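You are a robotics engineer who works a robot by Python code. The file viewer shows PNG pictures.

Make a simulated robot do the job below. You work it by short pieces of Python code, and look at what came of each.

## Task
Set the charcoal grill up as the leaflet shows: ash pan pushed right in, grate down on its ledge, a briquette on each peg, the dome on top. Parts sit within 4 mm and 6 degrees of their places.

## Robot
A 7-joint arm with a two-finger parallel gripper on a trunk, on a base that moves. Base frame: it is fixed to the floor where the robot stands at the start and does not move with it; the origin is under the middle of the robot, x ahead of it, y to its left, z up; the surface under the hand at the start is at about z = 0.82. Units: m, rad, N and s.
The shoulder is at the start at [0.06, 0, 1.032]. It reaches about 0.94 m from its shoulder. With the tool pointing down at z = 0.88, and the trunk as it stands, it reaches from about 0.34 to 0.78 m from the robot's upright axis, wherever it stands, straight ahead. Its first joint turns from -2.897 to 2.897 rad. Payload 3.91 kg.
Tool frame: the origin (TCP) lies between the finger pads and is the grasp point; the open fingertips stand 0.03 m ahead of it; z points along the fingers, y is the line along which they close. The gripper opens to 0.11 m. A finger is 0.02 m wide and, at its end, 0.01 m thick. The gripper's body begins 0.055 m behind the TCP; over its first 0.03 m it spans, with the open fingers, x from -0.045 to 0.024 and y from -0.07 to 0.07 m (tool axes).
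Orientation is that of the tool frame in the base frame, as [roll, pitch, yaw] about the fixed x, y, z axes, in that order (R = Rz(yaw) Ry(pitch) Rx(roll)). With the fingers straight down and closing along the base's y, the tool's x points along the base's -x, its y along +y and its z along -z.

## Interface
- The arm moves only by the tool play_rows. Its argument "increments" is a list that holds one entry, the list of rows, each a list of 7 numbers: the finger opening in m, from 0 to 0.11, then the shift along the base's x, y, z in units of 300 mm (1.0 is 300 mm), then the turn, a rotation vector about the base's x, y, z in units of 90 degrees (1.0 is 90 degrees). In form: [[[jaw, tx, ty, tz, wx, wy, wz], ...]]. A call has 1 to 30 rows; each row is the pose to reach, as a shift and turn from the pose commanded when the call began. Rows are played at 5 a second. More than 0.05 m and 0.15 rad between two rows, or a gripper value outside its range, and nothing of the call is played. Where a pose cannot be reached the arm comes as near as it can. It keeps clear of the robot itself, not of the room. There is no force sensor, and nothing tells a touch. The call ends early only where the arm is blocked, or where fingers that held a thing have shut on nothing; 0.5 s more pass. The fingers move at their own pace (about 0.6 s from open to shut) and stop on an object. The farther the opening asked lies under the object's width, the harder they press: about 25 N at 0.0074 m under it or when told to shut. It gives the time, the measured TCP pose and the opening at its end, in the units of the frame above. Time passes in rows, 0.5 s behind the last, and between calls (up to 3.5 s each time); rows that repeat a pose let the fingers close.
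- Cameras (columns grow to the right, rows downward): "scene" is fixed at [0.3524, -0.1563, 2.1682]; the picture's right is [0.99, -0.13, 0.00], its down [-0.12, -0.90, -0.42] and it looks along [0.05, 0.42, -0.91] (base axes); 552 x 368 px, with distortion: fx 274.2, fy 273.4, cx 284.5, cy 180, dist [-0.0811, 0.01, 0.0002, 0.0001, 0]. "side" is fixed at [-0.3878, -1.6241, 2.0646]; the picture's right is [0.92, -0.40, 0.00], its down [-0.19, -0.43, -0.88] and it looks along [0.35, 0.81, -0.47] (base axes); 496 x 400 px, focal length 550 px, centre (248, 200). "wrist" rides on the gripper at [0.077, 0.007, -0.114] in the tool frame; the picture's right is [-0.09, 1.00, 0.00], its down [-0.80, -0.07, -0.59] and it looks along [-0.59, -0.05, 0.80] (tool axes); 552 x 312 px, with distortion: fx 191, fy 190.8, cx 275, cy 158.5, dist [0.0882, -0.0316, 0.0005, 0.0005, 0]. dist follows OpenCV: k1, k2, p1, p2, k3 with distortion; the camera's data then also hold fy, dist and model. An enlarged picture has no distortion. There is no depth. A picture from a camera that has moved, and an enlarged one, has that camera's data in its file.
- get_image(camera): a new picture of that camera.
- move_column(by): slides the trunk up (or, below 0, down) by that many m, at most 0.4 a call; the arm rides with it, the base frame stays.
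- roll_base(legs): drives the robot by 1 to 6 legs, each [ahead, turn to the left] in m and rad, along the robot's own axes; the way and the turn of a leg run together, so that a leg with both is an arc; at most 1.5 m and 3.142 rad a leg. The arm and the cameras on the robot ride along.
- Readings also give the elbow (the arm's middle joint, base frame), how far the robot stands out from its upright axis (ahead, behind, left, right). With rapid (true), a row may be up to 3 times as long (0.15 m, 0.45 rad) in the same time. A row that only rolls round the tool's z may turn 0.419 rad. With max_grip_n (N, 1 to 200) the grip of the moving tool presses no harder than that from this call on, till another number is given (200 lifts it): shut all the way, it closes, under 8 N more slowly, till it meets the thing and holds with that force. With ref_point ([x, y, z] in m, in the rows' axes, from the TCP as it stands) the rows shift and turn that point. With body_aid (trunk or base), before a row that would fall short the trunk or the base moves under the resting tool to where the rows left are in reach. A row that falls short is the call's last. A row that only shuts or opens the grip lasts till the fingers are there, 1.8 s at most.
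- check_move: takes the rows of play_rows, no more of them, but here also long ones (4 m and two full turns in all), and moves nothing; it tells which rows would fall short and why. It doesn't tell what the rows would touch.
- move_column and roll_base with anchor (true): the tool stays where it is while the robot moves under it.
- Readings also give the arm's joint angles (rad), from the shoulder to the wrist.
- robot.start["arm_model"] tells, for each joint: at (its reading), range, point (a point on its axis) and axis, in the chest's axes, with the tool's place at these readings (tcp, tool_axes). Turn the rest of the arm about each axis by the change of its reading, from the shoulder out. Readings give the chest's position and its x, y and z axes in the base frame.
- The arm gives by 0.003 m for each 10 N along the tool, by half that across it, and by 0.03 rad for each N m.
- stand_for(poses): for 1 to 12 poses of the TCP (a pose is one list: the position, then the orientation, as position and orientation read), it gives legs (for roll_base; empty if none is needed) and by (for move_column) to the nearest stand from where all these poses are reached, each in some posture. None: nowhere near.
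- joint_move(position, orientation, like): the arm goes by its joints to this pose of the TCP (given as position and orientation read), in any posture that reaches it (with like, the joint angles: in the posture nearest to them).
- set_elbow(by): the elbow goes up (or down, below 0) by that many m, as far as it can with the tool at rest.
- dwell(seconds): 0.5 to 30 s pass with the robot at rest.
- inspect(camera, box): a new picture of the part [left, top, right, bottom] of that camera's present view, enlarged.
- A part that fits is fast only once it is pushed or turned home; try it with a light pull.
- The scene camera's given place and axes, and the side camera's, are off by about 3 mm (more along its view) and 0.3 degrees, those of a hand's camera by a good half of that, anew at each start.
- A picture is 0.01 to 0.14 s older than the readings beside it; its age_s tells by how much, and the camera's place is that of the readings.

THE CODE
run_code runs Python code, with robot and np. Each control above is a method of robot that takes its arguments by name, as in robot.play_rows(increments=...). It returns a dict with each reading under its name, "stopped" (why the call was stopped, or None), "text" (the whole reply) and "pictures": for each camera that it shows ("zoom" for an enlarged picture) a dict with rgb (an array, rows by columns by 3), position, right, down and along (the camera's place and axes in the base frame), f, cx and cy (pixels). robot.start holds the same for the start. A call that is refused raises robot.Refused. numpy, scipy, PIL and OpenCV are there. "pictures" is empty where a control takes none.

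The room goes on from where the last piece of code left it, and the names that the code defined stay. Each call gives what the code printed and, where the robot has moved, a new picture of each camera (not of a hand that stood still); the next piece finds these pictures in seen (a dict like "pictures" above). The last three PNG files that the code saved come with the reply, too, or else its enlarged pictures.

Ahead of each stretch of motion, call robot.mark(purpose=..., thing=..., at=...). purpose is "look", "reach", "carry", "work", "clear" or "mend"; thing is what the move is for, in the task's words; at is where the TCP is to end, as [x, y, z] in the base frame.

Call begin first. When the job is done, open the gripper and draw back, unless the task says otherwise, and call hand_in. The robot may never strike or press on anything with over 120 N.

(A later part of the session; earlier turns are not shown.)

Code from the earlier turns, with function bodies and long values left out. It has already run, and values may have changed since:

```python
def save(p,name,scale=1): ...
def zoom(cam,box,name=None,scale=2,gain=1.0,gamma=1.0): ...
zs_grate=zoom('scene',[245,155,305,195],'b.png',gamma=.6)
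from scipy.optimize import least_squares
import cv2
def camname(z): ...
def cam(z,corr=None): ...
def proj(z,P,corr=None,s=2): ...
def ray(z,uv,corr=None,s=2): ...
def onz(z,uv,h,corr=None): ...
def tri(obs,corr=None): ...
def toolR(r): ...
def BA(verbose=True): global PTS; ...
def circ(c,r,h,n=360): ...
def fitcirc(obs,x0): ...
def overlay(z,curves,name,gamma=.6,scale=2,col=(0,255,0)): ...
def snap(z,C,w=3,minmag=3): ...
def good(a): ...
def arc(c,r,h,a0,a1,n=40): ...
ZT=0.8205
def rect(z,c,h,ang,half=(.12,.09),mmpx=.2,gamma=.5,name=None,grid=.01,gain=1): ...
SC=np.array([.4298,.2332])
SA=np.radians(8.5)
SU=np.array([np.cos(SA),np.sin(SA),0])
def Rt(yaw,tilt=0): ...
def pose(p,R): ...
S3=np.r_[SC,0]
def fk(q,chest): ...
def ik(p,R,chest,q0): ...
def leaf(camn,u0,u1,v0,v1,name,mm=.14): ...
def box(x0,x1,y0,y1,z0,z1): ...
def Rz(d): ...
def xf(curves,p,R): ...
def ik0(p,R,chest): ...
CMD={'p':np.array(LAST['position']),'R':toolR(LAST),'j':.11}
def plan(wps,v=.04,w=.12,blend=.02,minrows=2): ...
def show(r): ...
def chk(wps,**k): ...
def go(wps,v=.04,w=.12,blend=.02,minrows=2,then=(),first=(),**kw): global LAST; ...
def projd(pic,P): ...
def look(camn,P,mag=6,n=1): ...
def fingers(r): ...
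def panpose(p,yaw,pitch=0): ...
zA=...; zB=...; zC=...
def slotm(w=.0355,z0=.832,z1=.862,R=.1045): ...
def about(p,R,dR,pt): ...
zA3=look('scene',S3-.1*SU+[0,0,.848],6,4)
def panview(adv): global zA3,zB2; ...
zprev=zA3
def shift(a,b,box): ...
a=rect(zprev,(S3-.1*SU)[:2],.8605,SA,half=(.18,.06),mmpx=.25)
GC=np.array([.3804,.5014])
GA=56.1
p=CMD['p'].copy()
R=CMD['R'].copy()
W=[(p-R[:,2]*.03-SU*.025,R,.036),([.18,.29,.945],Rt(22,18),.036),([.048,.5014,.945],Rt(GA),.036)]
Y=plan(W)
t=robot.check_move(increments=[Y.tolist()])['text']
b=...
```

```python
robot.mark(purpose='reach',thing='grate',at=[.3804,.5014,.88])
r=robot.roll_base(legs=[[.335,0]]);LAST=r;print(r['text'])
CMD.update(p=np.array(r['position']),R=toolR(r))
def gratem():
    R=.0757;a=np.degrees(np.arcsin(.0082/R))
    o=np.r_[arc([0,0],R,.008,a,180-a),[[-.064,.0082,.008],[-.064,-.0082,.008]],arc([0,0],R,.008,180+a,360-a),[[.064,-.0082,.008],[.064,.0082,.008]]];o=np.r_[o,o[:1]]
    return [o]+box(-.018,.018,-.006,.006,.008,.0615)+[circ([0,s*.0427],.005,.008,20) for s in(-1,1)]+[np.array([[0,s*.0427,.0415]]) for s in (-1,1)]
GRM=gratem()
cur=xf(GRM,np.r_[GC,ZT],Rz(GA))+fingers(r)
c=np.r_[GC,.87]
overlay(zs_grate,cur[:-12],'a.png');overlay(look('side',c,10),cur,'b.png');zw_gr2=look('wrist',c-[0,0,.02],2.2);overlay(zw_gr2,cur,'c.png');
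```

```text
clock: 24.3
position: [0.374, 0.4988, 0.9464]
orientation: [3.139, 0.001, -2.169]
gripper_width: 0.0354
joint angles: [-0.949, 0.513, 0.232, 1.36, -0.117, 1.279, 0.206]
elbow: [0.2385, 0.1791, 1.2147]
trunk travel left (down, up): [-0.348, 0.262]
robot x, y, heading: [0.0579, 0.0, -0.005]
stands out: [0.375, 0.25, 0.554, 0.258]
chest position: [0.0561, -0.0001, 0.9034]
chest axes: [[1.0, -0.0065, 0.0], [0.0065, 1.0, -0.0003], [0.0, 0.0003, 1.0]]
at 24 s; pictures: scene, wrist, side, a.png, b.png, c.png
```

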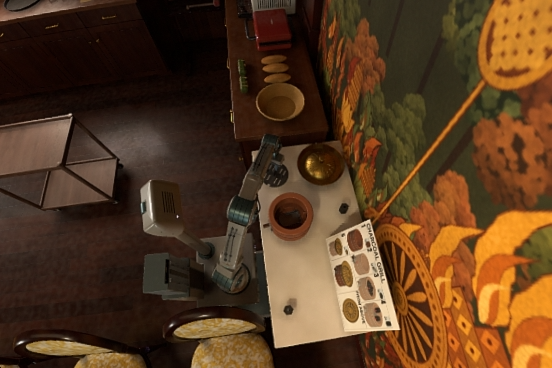

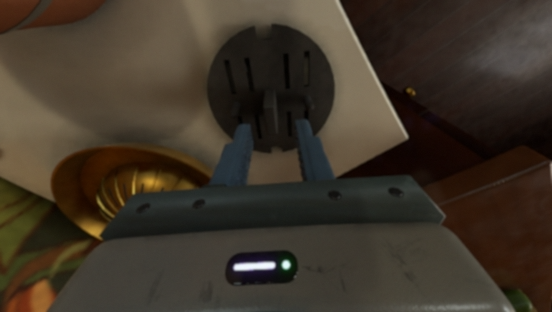

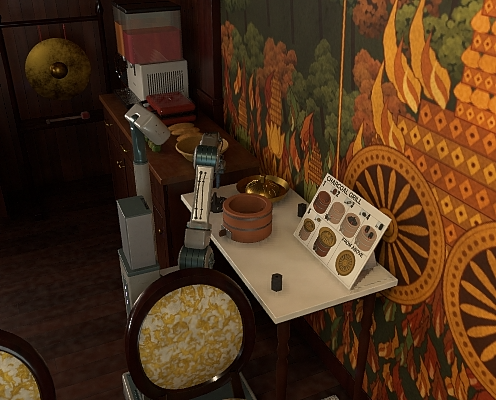

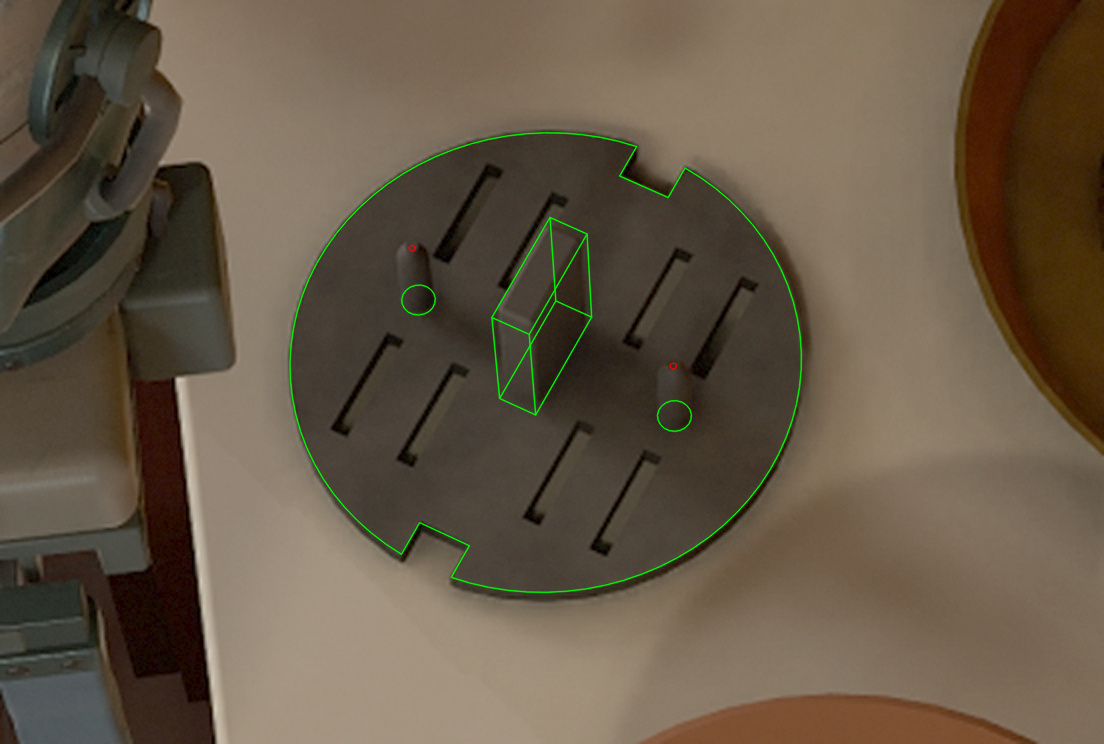

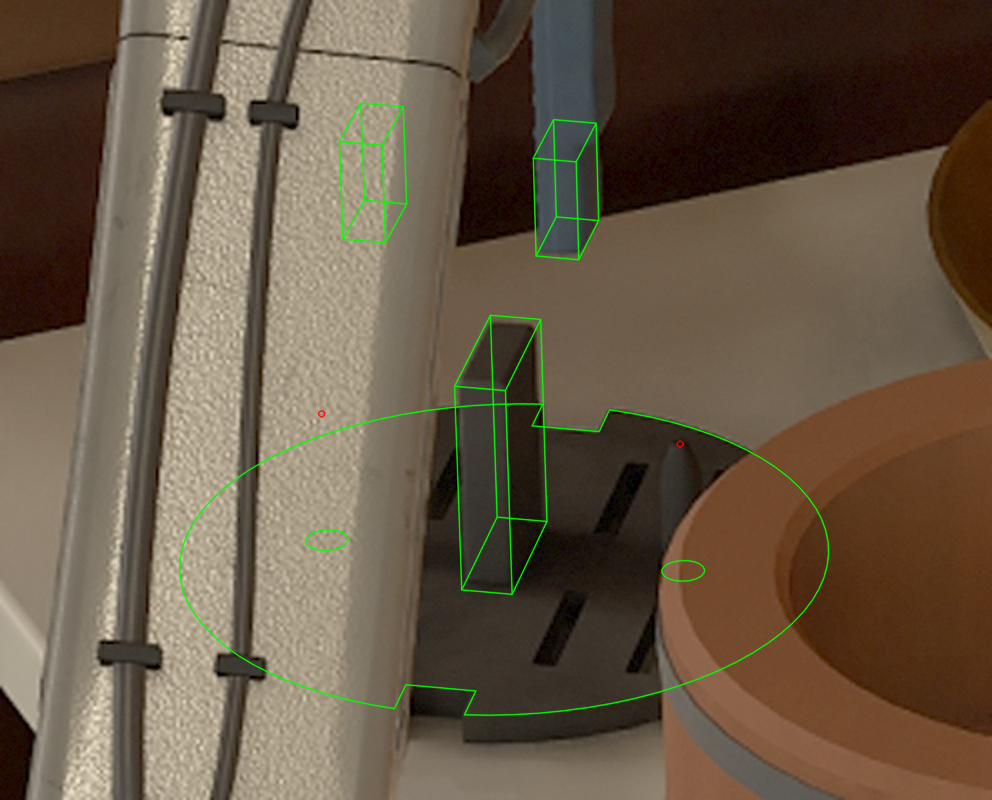

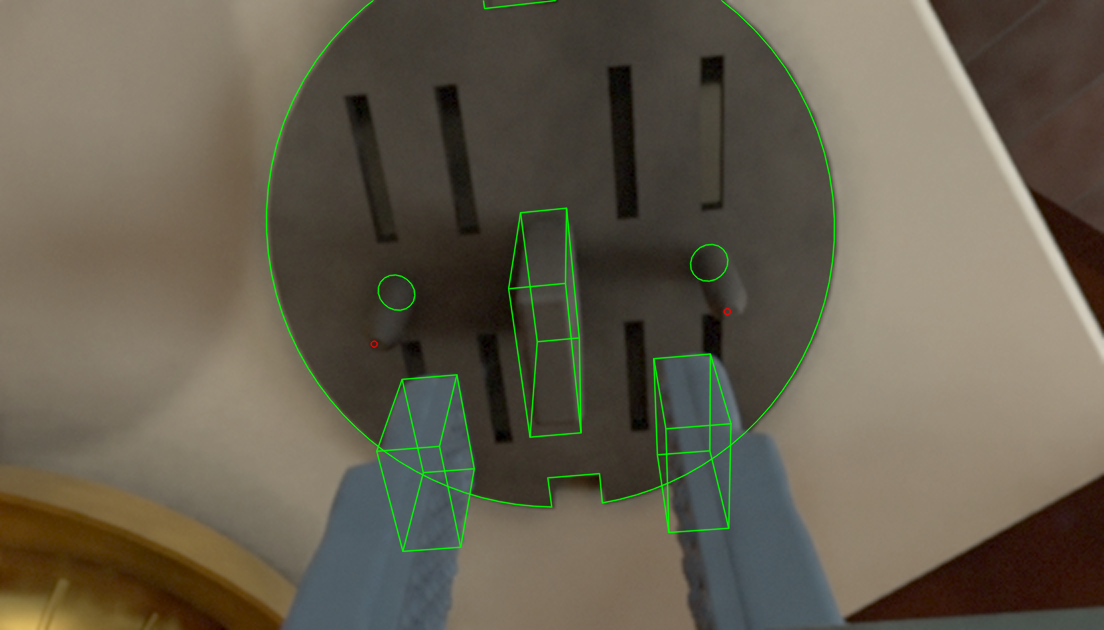

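```python
GRM=[GRM[0]]+box(-.015,.015,-.005,.005,.008,.0615)+GRM[7:]
r=go([([.3802,.5015,.915],Rt(GA),.0354),([.3802,.5015,.880],Rt(GA),.0354)],v=.025,blend=.008,then=[0,0])
cur=xf(GRM,np.r_[GC,ZT],Rz(GA))+fingers(r)
c=np.r_[GC,.85]
overlay(look('scene',c,10),cur,'a.png');overlay(look('side',c,10),cur,'b.png');zw_gr3=zoom('wrist',[100,10,450,208]);overlay(zw_gr3,cur,'c.png',gamma=.5);
```

```text
stop None t 26.5 pos [0.3785, 0.5023, 0.8782] w 0.0117 q [-0.946, 0.576, 0.225, 1.457, -0.134, 1.122, 0.208] elbow [0.2487, 0.1962, 1.2017] chest [0.0562, -0.0001, 0.9034]
 meas-cmd mm [-1.7  0.8 -1.8] deg [ 0.03 -0.05  0.03]
at 27 s; pictures: scene, wrist, side, a.png, b.png, c.png
```

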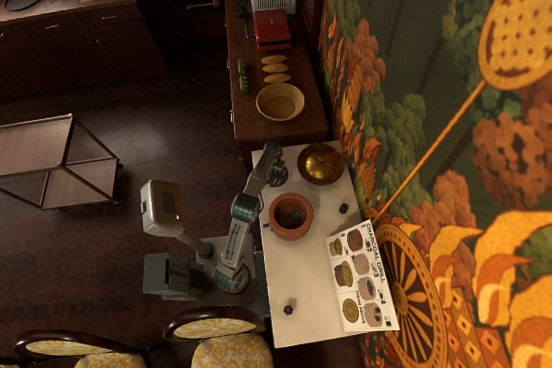

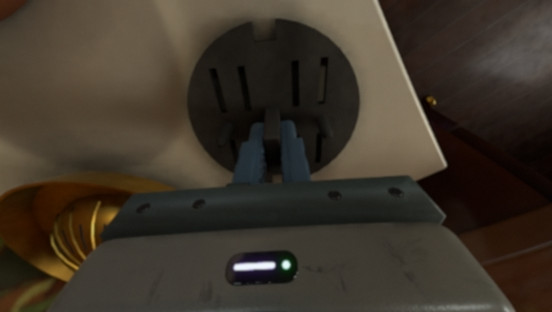

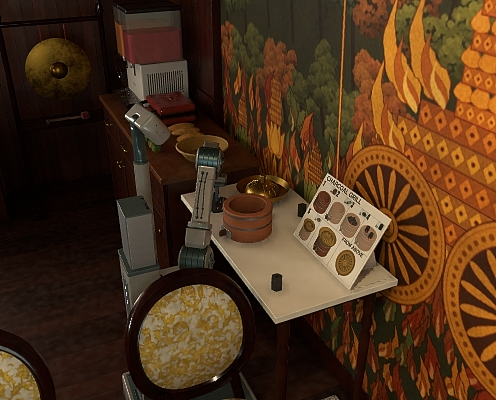

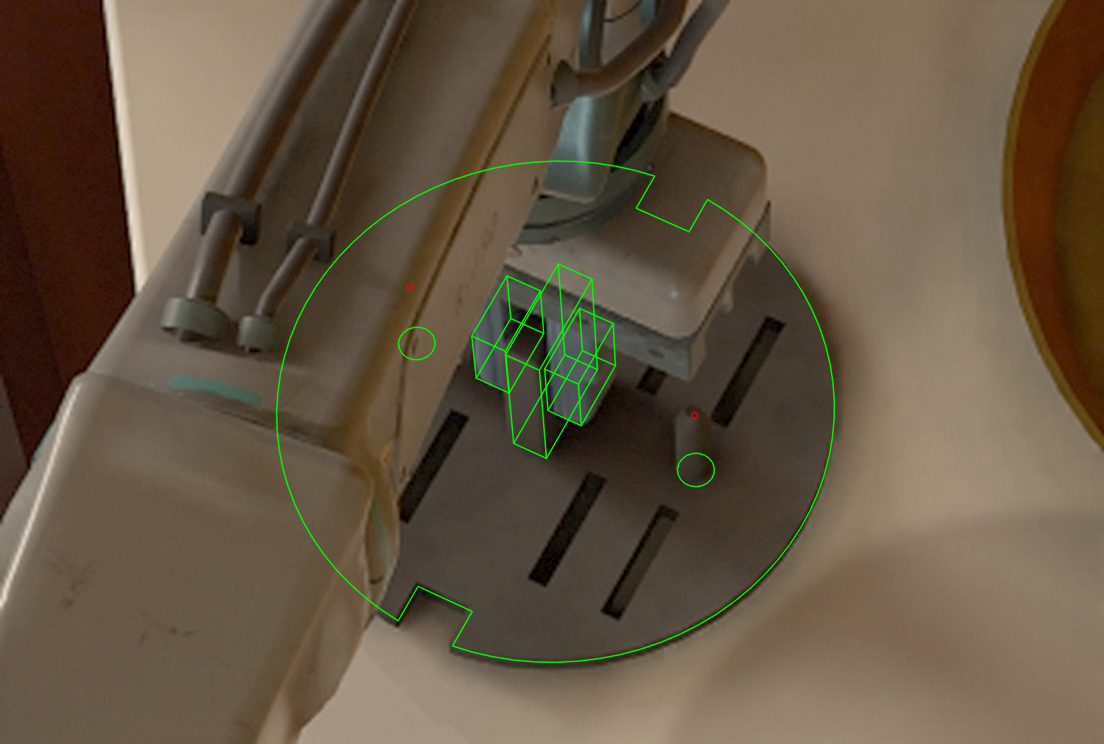

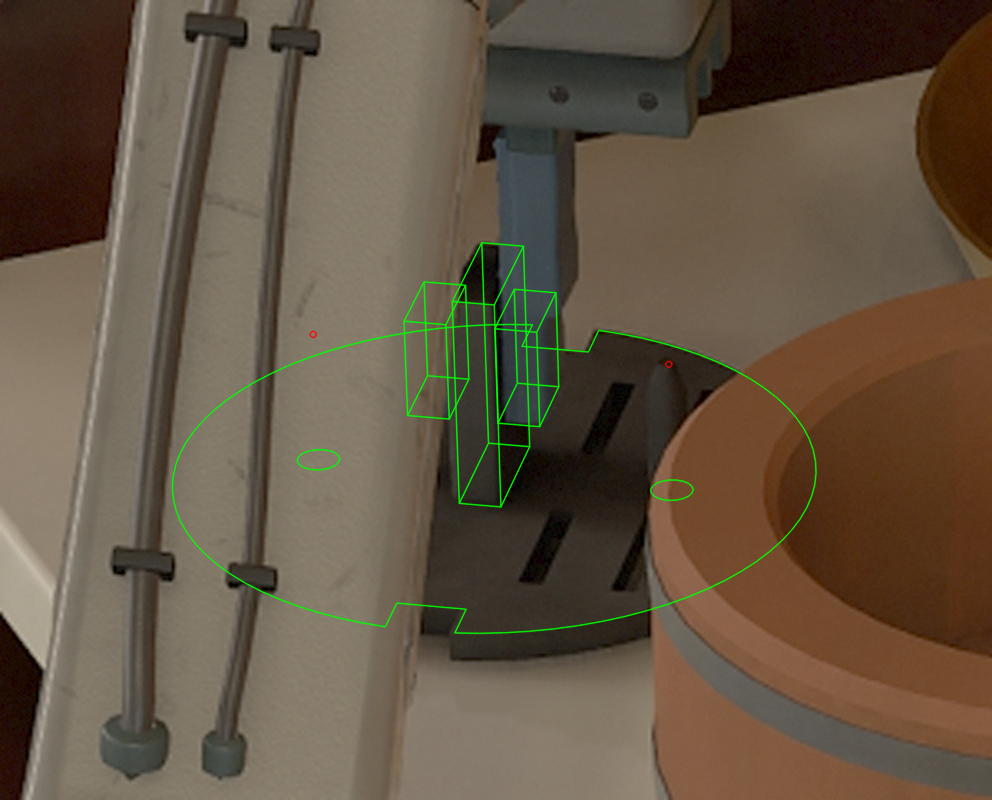

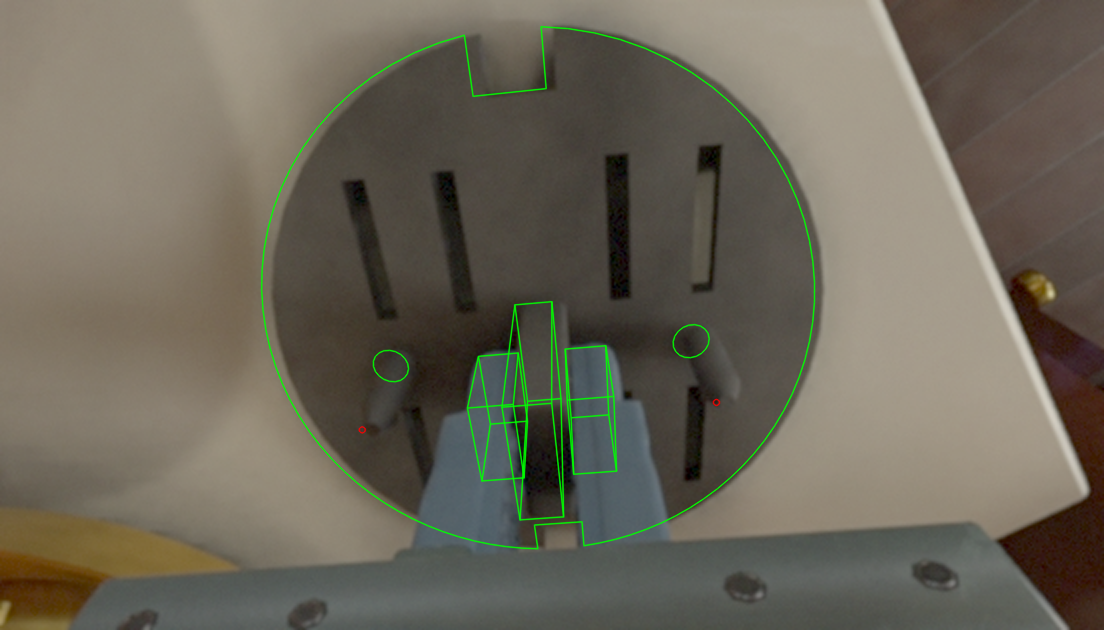

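```python
CMD['p']=(CMD['p']+np.array(LAST['position']))/2
W=[([.381,.497,.93],Rt(54),0),([.394,.43,1.04],Rt(40),0),([.425,.26,1.04],Rt(11),0),([.4298,.2332,1.017],Rt(8.5),0)]
robot.mark(purpose='carry',thing='grate',at=[.4298,.2332,.934])
Y=plan(W,v=.038);t=robot.check_move(increments=[Y.tolist()])['text'];print(len(Y),t)
if 'every row' in t:
    r=go(W,v=.038)
    def gview(h):
        global zA,zB,zC
        cur=xf(GRM,np.r_[SC,h],Rz(8.5))
        cur=[cur[0]]+cur[-2:]+[circ(SC,.0806,.9502)]
        c=np.r_[SC,h]
        zA=look('scene',c,8,3);zB=look('side',c,8,3);zC=zoom('wrist',[110,0,440,186])
        overlay(zA,cur,'a.png',gamma=.5);overlay(zB,cur,'b.png',gamma=.5);overlay(zC,cur,'c.png',gamma=.5)
    gview(.959)
```

```text
13 every row is in reach
stop None t 29.5 pos [0.4309, 0.234, 1.0185] w 0.0117 q [-0.642, 0.021, 0.003, 1.824, 0.003, 1.295, 0.487] elbow [0.1548, 0.0273, 1.2824] chest [0.0563, -0.0001, 0.9033]
 meas-cmd mm [1.1 0.8 1.5] deg [0.13 0.14 0.19]
at 30 s; pictures: scene, wrist, side, a.png, b.png, c.png
```

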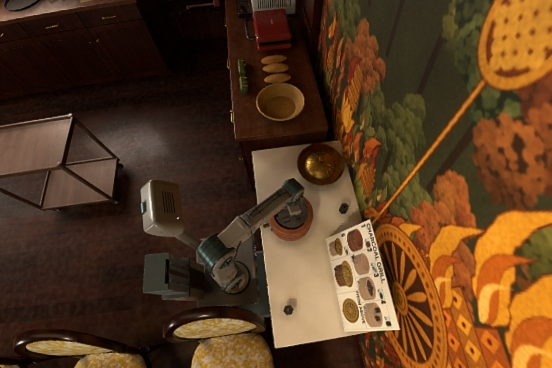

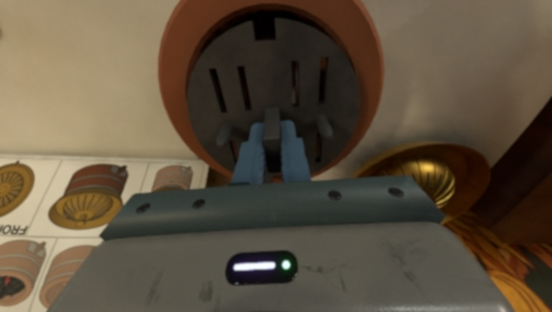

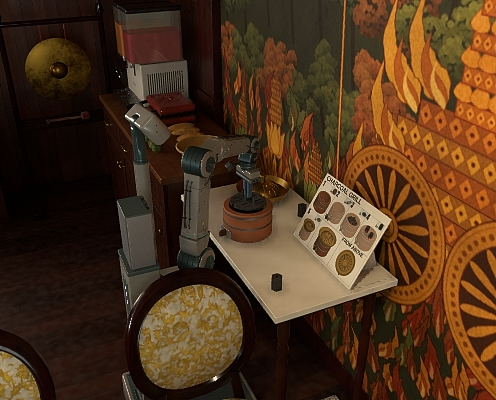

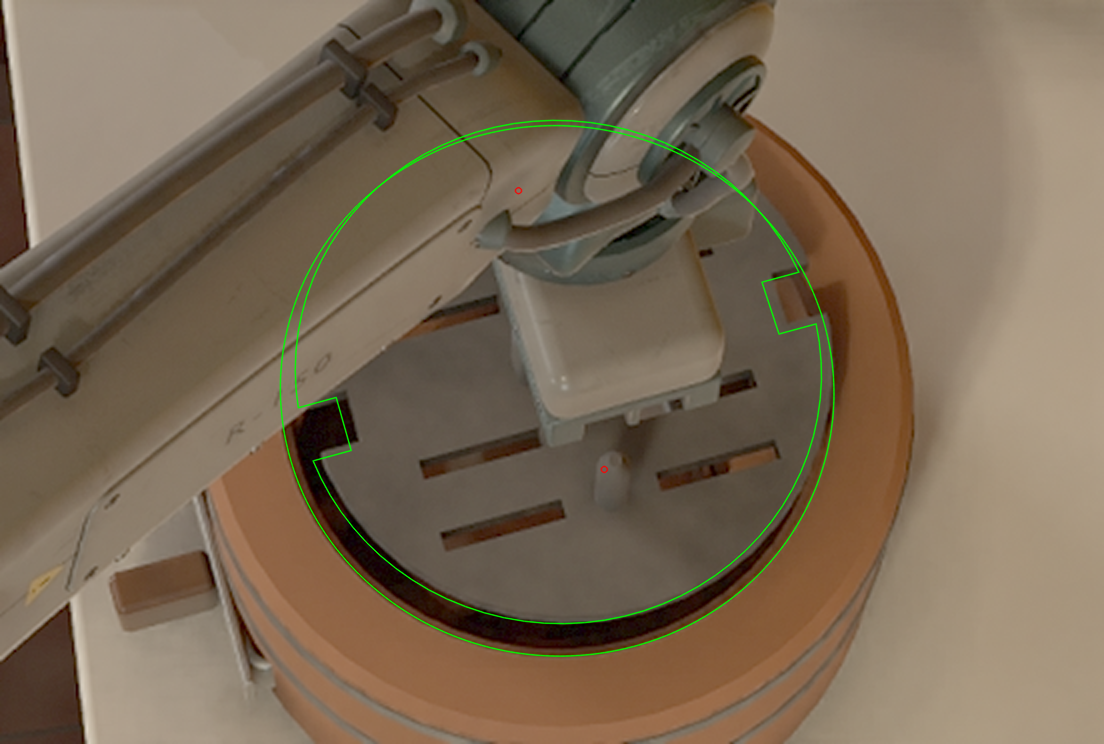

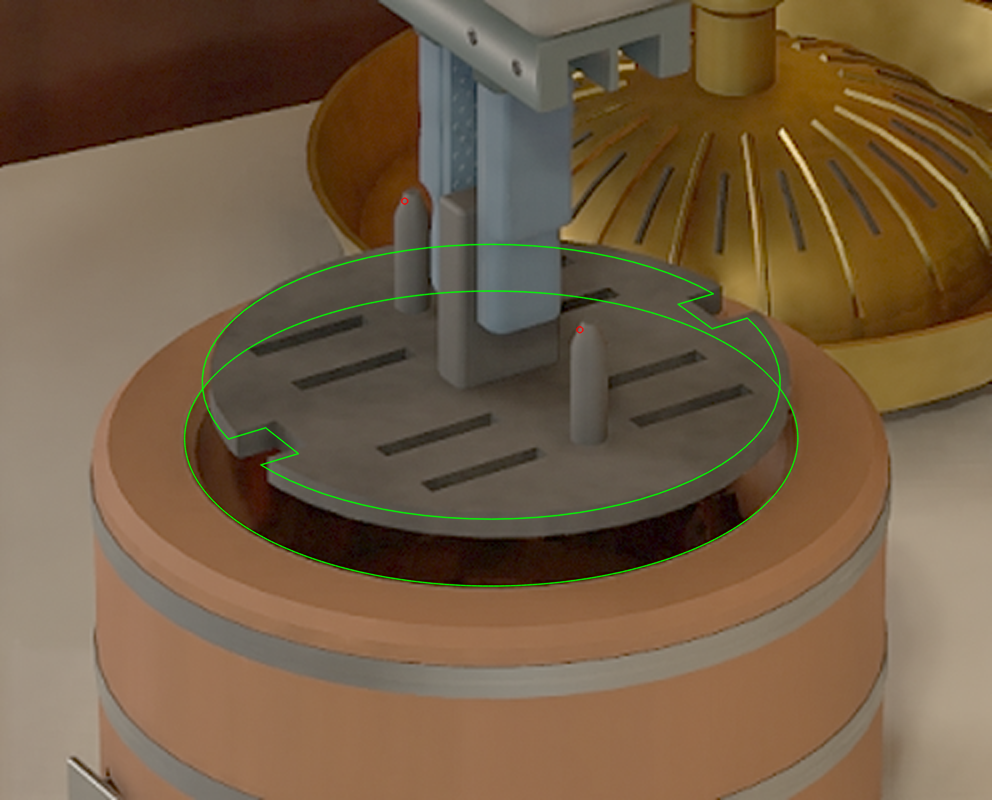

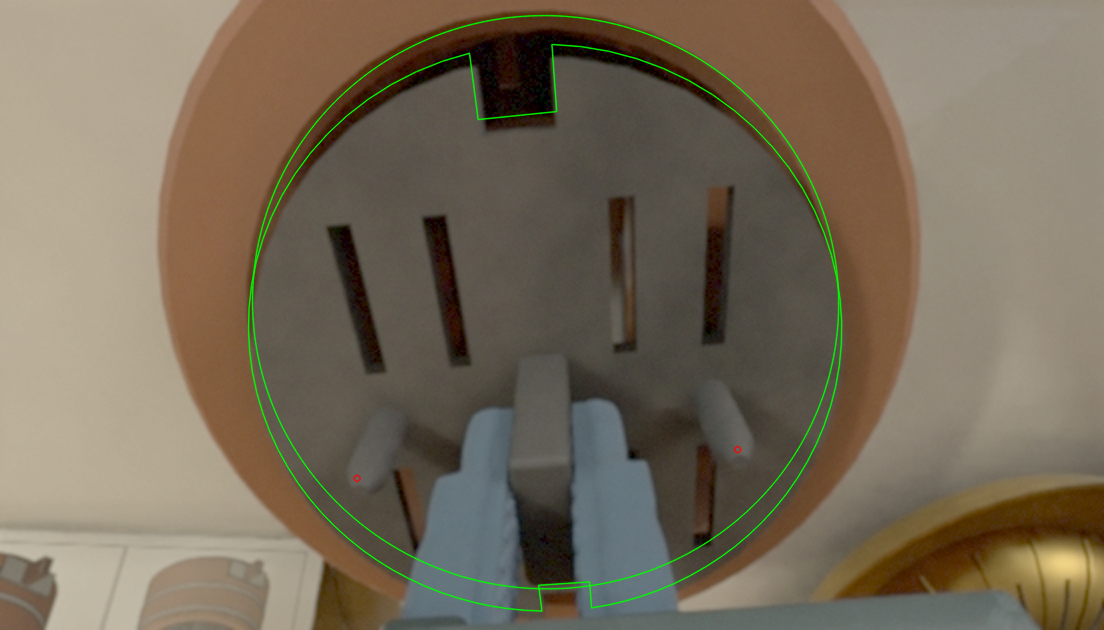

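```python
ob=[(zA,(347,391),[-.064,.0082]),(zA,(358,442),[-.064,-.0082]),(zA,(321,452),[-.0753,-.0082]),(zA,(771,276),[.064,.0082]),(zA,(788,327),[.064,-.0082]),(zA,(807,264),[.0753,.0082]),(zA,(823,316),[.0753,-.0082]),
(zB,(236,437),[-.0753,.0082]),(zB,(272,426),[-.064,.0082]),(zB,(304,452),[-.064,-.0082]),(zB,(267,463),[-.0753,-.0082]),(zB,(721,290),[.0753,.0082]),(zB,(757,313),[.0753,-.0082])]
s=least_squares(lambda x:np.concatenate([proj(z,Rz(x[3])@np.r_[m,.008]+x[:3])-uv for z,uv,m in ob]),[.43,.233,.96,8.5],x_scale=[.001,.001,.001,1])
print(s.x,(s.x[:2]-SC)*1000,np.round(s.fun,1))
GX=s.x
cur=xf(GRM,GX[:3],Rz(GX[3]));cur=[cur[0]]+cur[-2:]
overlay(zA,cur,'a.png',gamma=.5);overlay(zB,cur,'b.png',gamma=.5);
```

```text
[0.4327 0.2354 0.9581 8.4407] [2.8623 2.2099] [-1.7 -1.3  2.3  0.6  1.1  1.  -0.6 -0.9 -0.6 -0.1  0.4  1.2  1.7  0.8 -0.9 -0.9  0.6 -1.1  1.2 -1.3  0.7 -1.  -1.2  1.3 -3.1  2.6]
at 30 s; pictures: a.png, b.png
```

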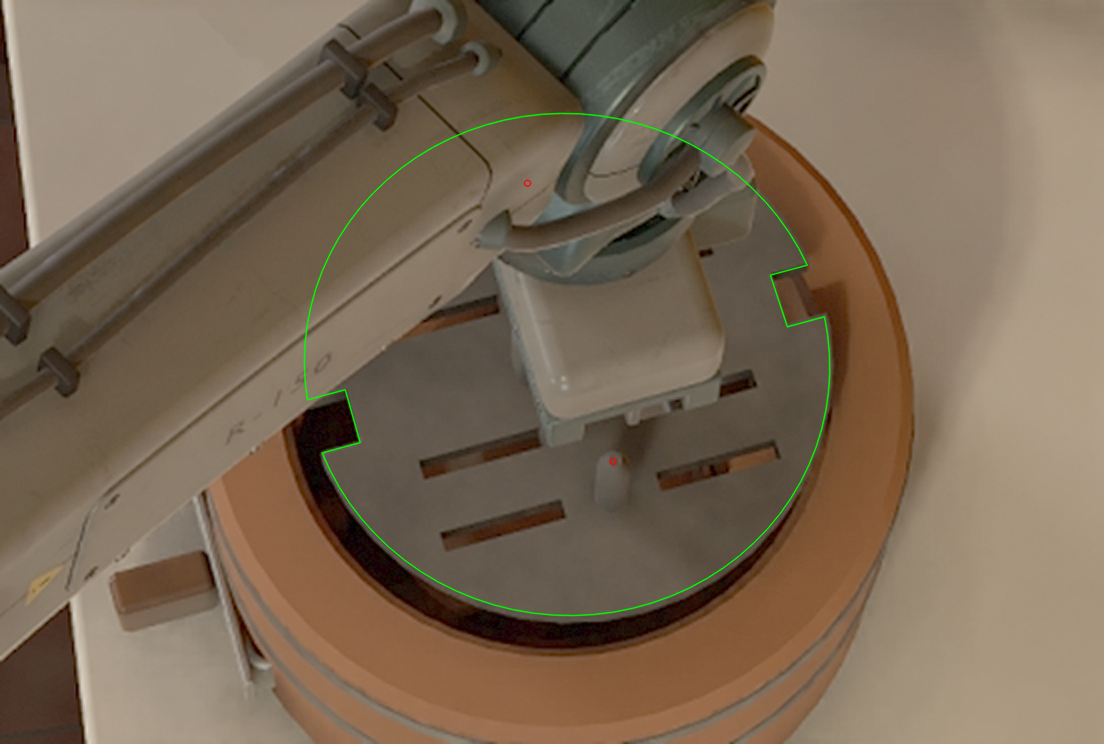

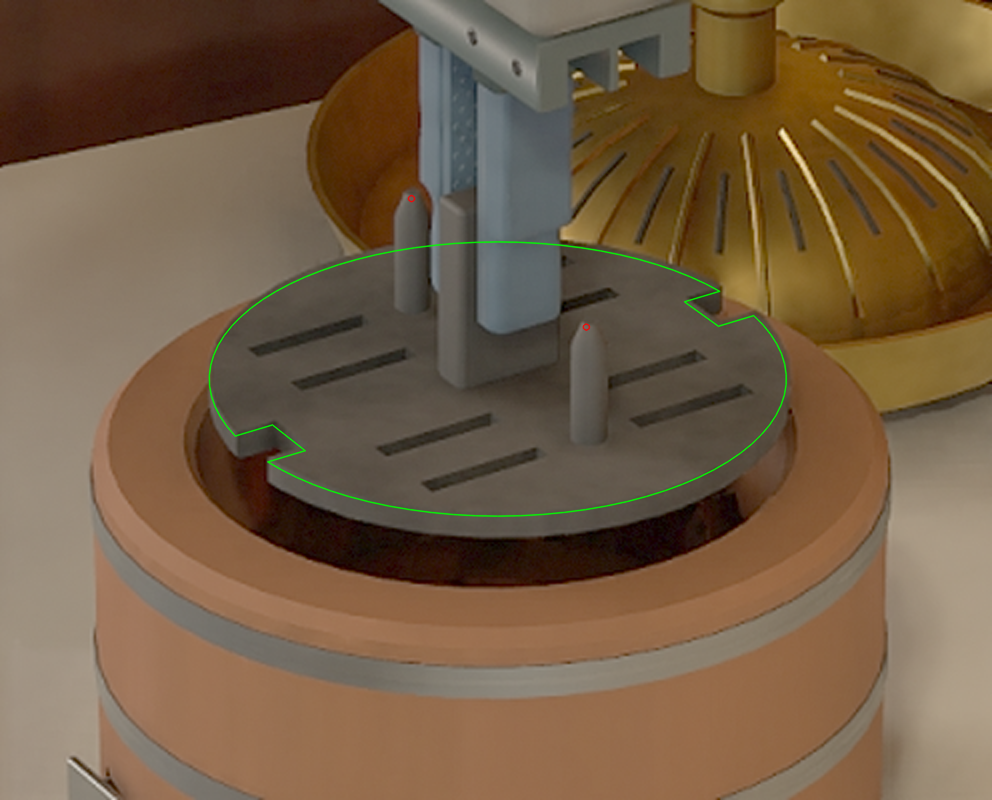

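```python
p=CMD['p']+[-.0029,-.0021,0]
r=go([(p+[0,0,-.005],CMD['R'],0),(p+[0,0,-.043],CMD['R'],0)],v=.012,blend=.001)
gview(.915)
```

```text
stop None t 31.1 pos [0.429, 0.2309, 0.9746] w 0.0117 q [-0.637, 0.037, 0.007, 1.932, 0.003, 1.173, 0.483] elbow [0.1581, 0.0306, 1.2799] chest [0.0562, -0.0001, 0.9033]
 meas-cmd mm [ 2.1 -0.2  0.6] deg [0.23 0.27 0.3 ]
at 31 s; pictures: scene, wrist, side, a.png, b.png, c.png
```

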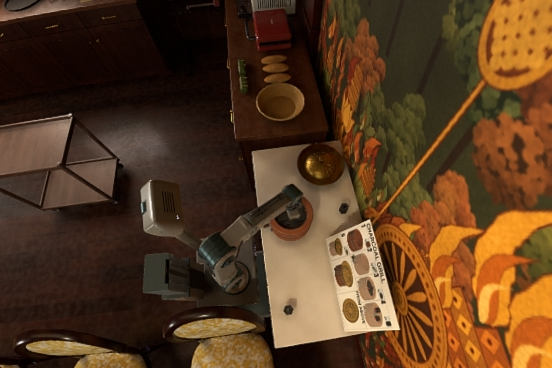

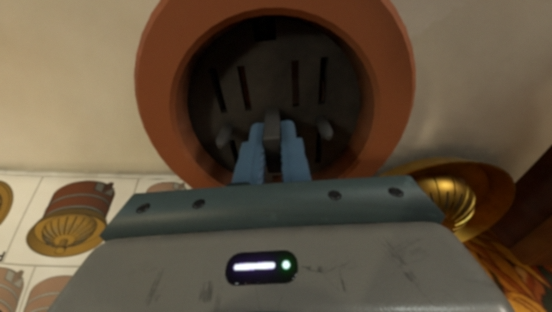

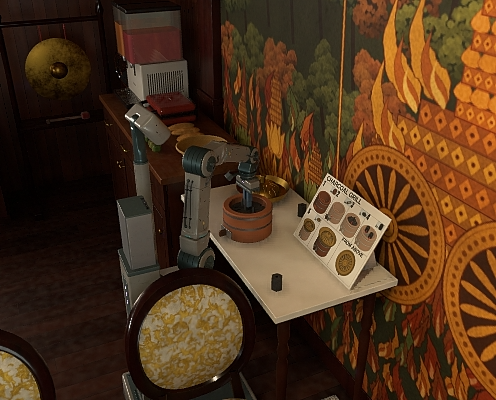

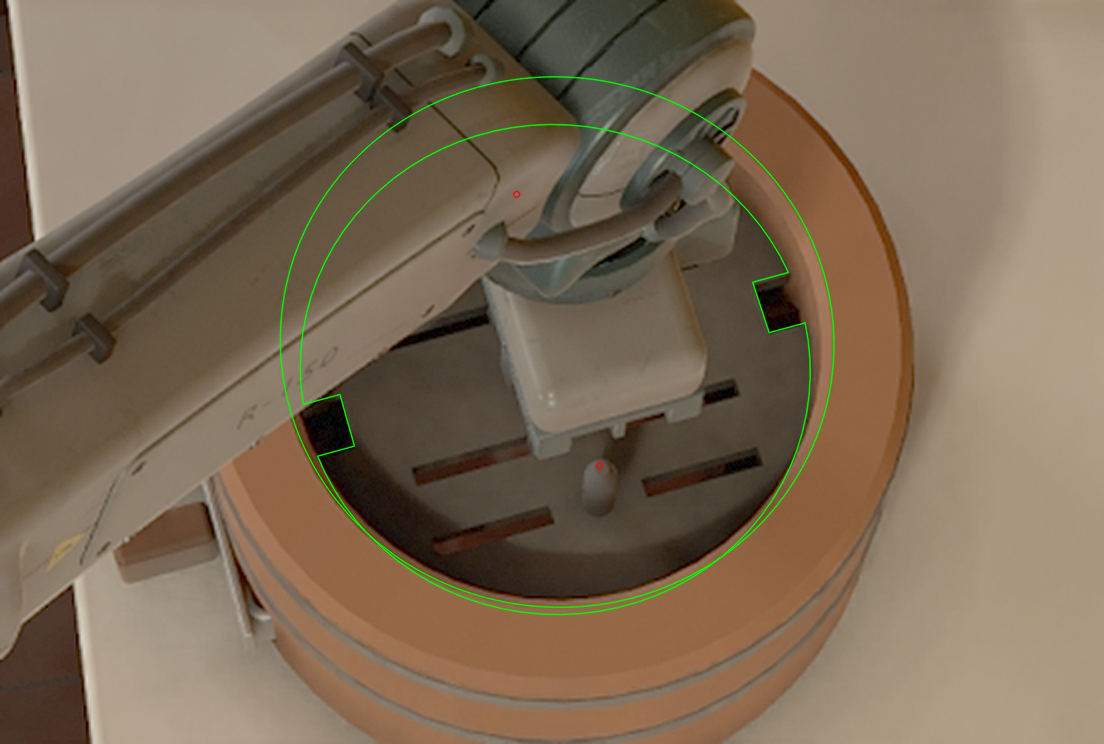

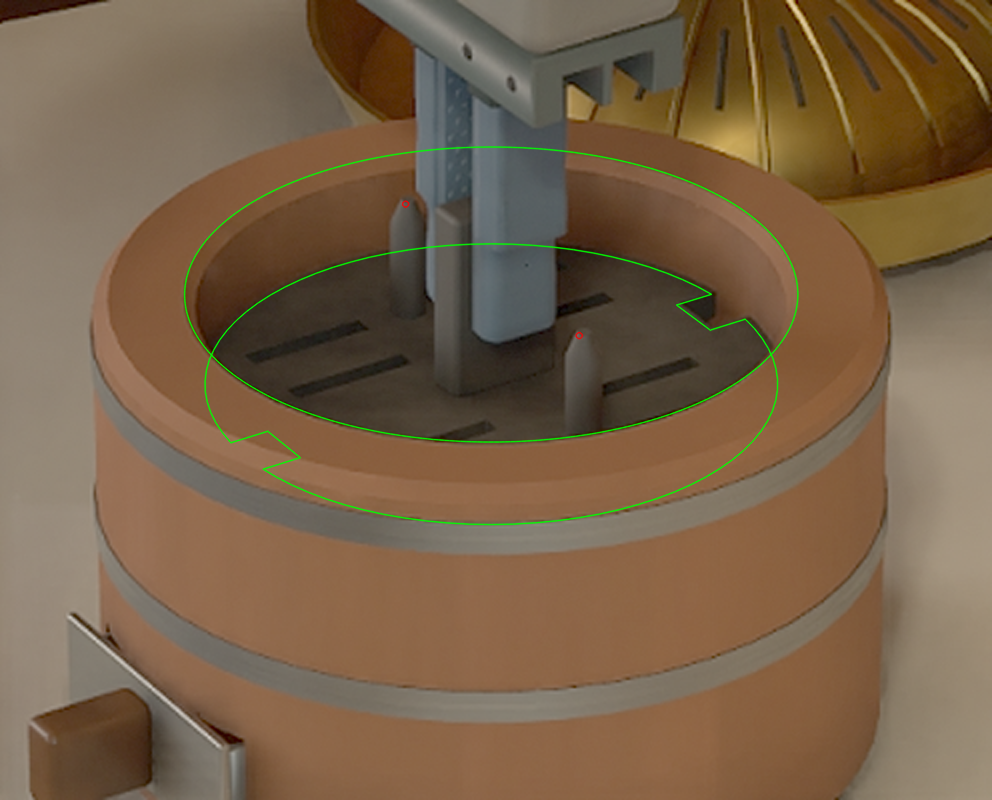

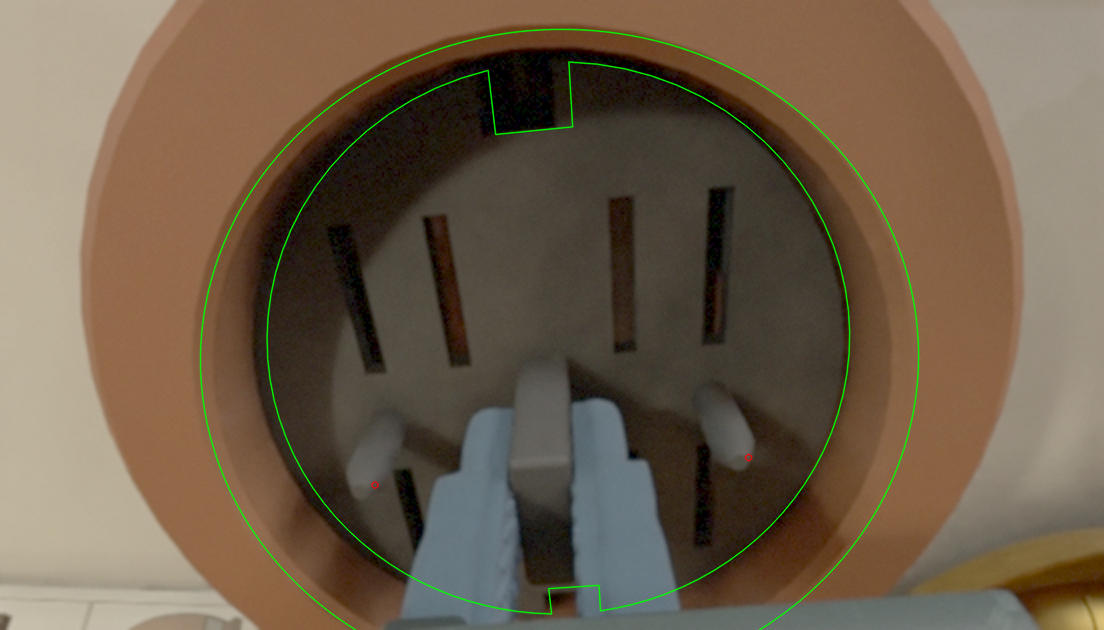

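```python
r=go([(CMD['p']+[-.0002,0,-.041],CMD['R'],0)],v=.009)
gview(.8757)
```

```text
stop None t 32.9 pos [0.4283, 0.2316, 0.9332] w 0.0117 q [-0.635, 0.075, 0.012, 2.014, 0.002, 1.052, 0.487] elbow [0.1677, 0.0353, 1.2776] chest [0.0562, -0.0001, 0.9034]
 meas-cmd mm [1.6 0.5 0.2] deg [0.07 0.13 0.24]
at 33 s; pictures: scene, wrist, side, a.png, b.png, c.png
```

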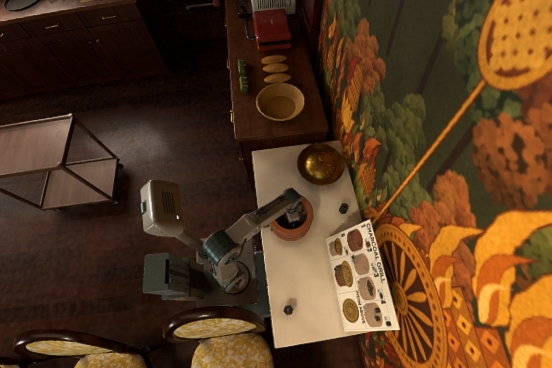

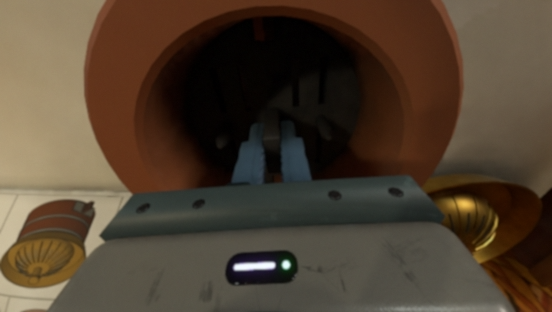

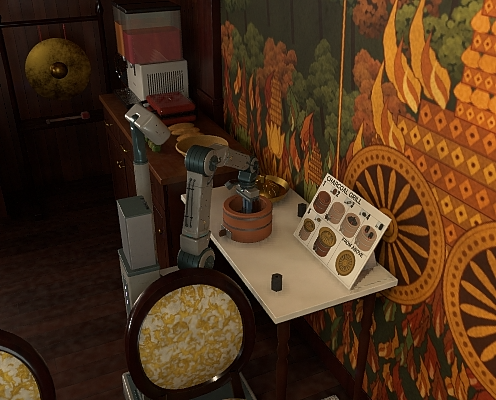

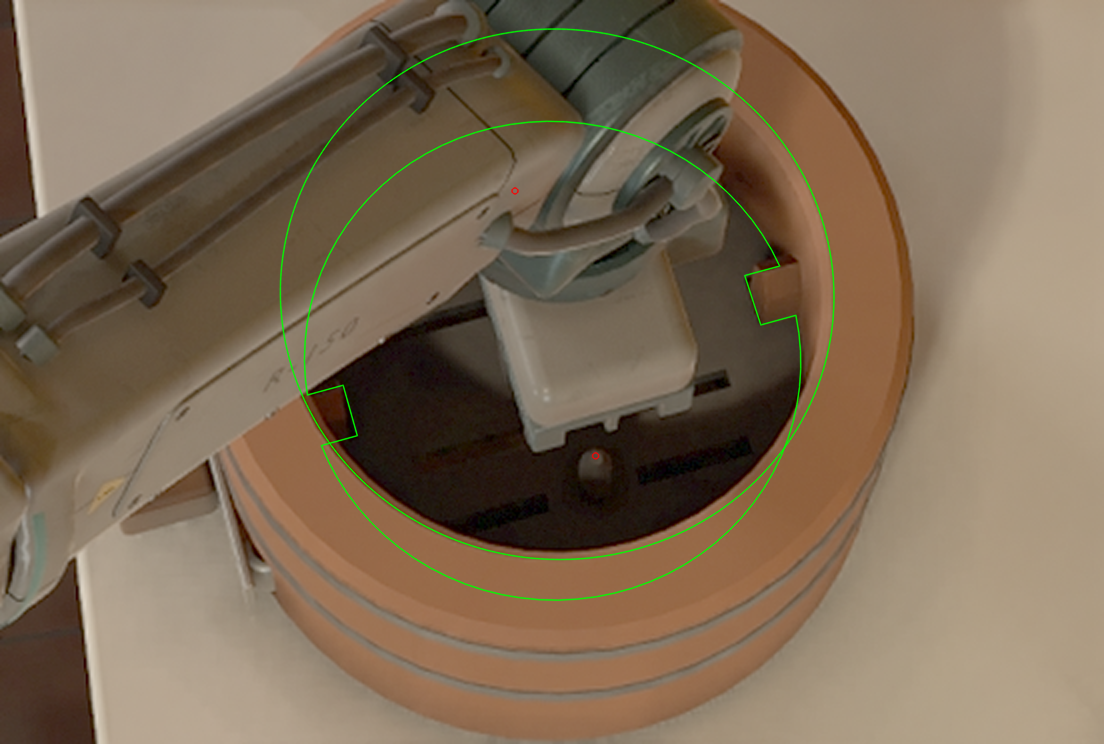

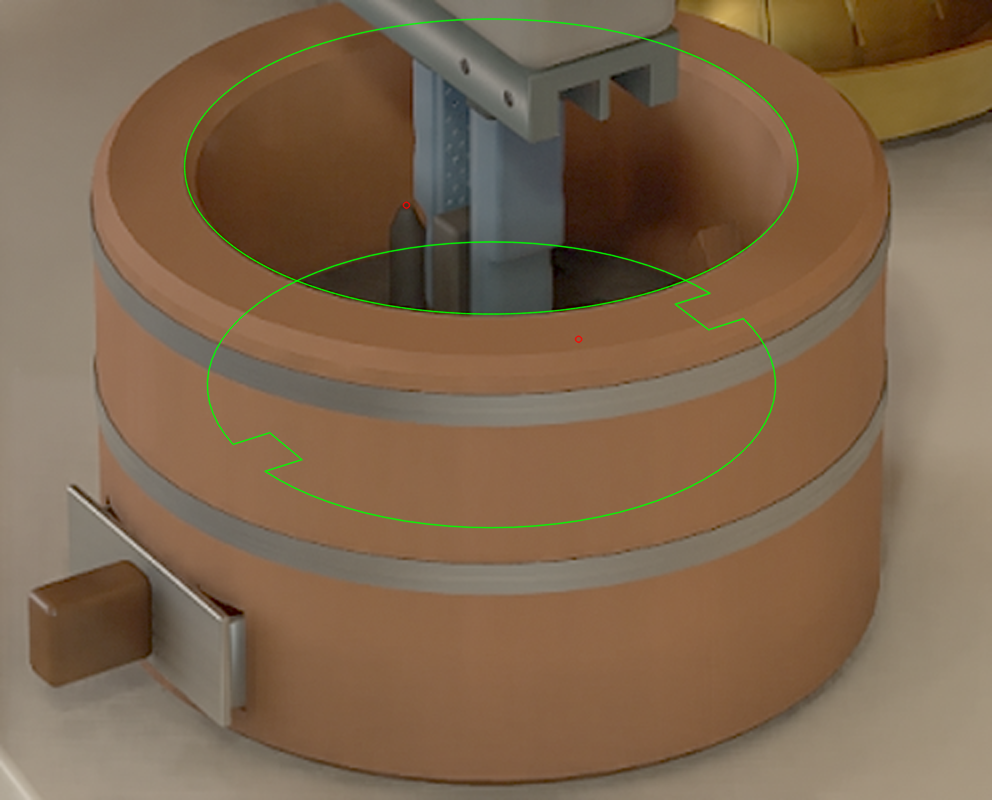

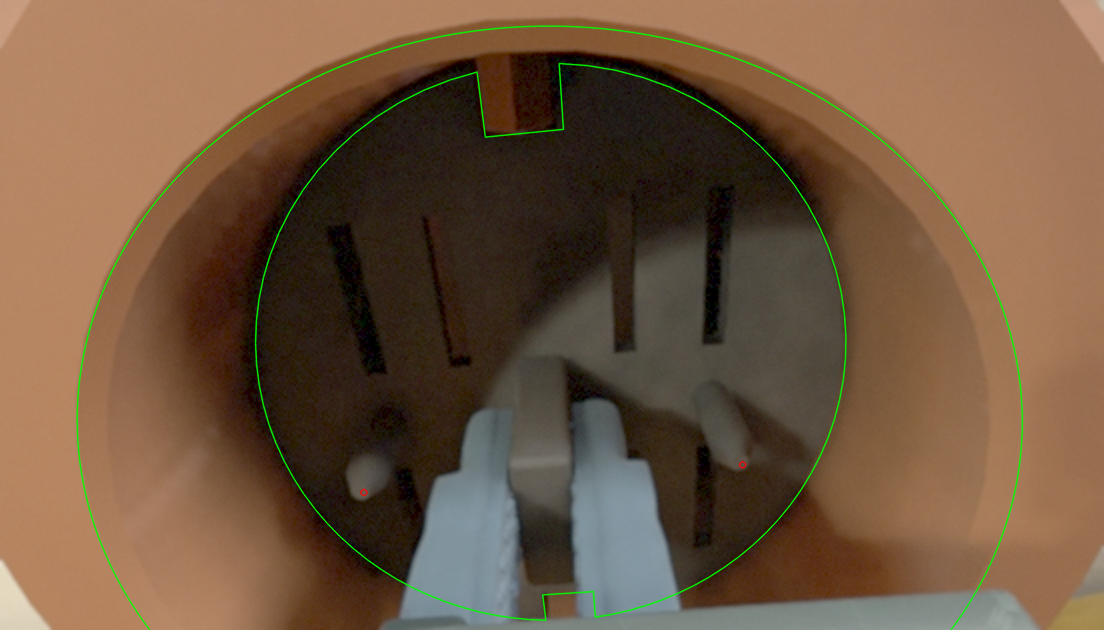

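```python
zB0=zB;zC0=zC
r=go([(CMD['p']+[0,0,-.003],CMD['R'],0)],minrows=2)
gview(.8757)
print('side handle shift px',shift(zB0['rgb'],zB['rgb'],(190,90,235,145)),'hand',shift(zB0['rgb'],zB['rgb'],(220,10,330,60)),'px/mm',zB['f']/2330*.87)
```

```text
stop None t 33.4 pos [0.4285, 0.2316, 0.933] w 0.0117 q [-0.637, 0.075, 0.012, 2.012, -0.002, 1.051, 0.49] elbow [0.1695, 0.0368, 1.2774] chest [0.056, -0.0003, 0.9035]
 meas-cmd mm [1.8 0.5 3. ] deg [0.03 0.01 0.24]
side handle shift px (array([0.5659, 0.2377], dtype=float32), 0.9929259174600986) hand (array([0.0208, 0.0374], dtype=float32), 0.999372393579997) px/mm 1.6414248927038626
at 33 s; pictures: scene, wrist, side, a.png, b.png, c.png
```

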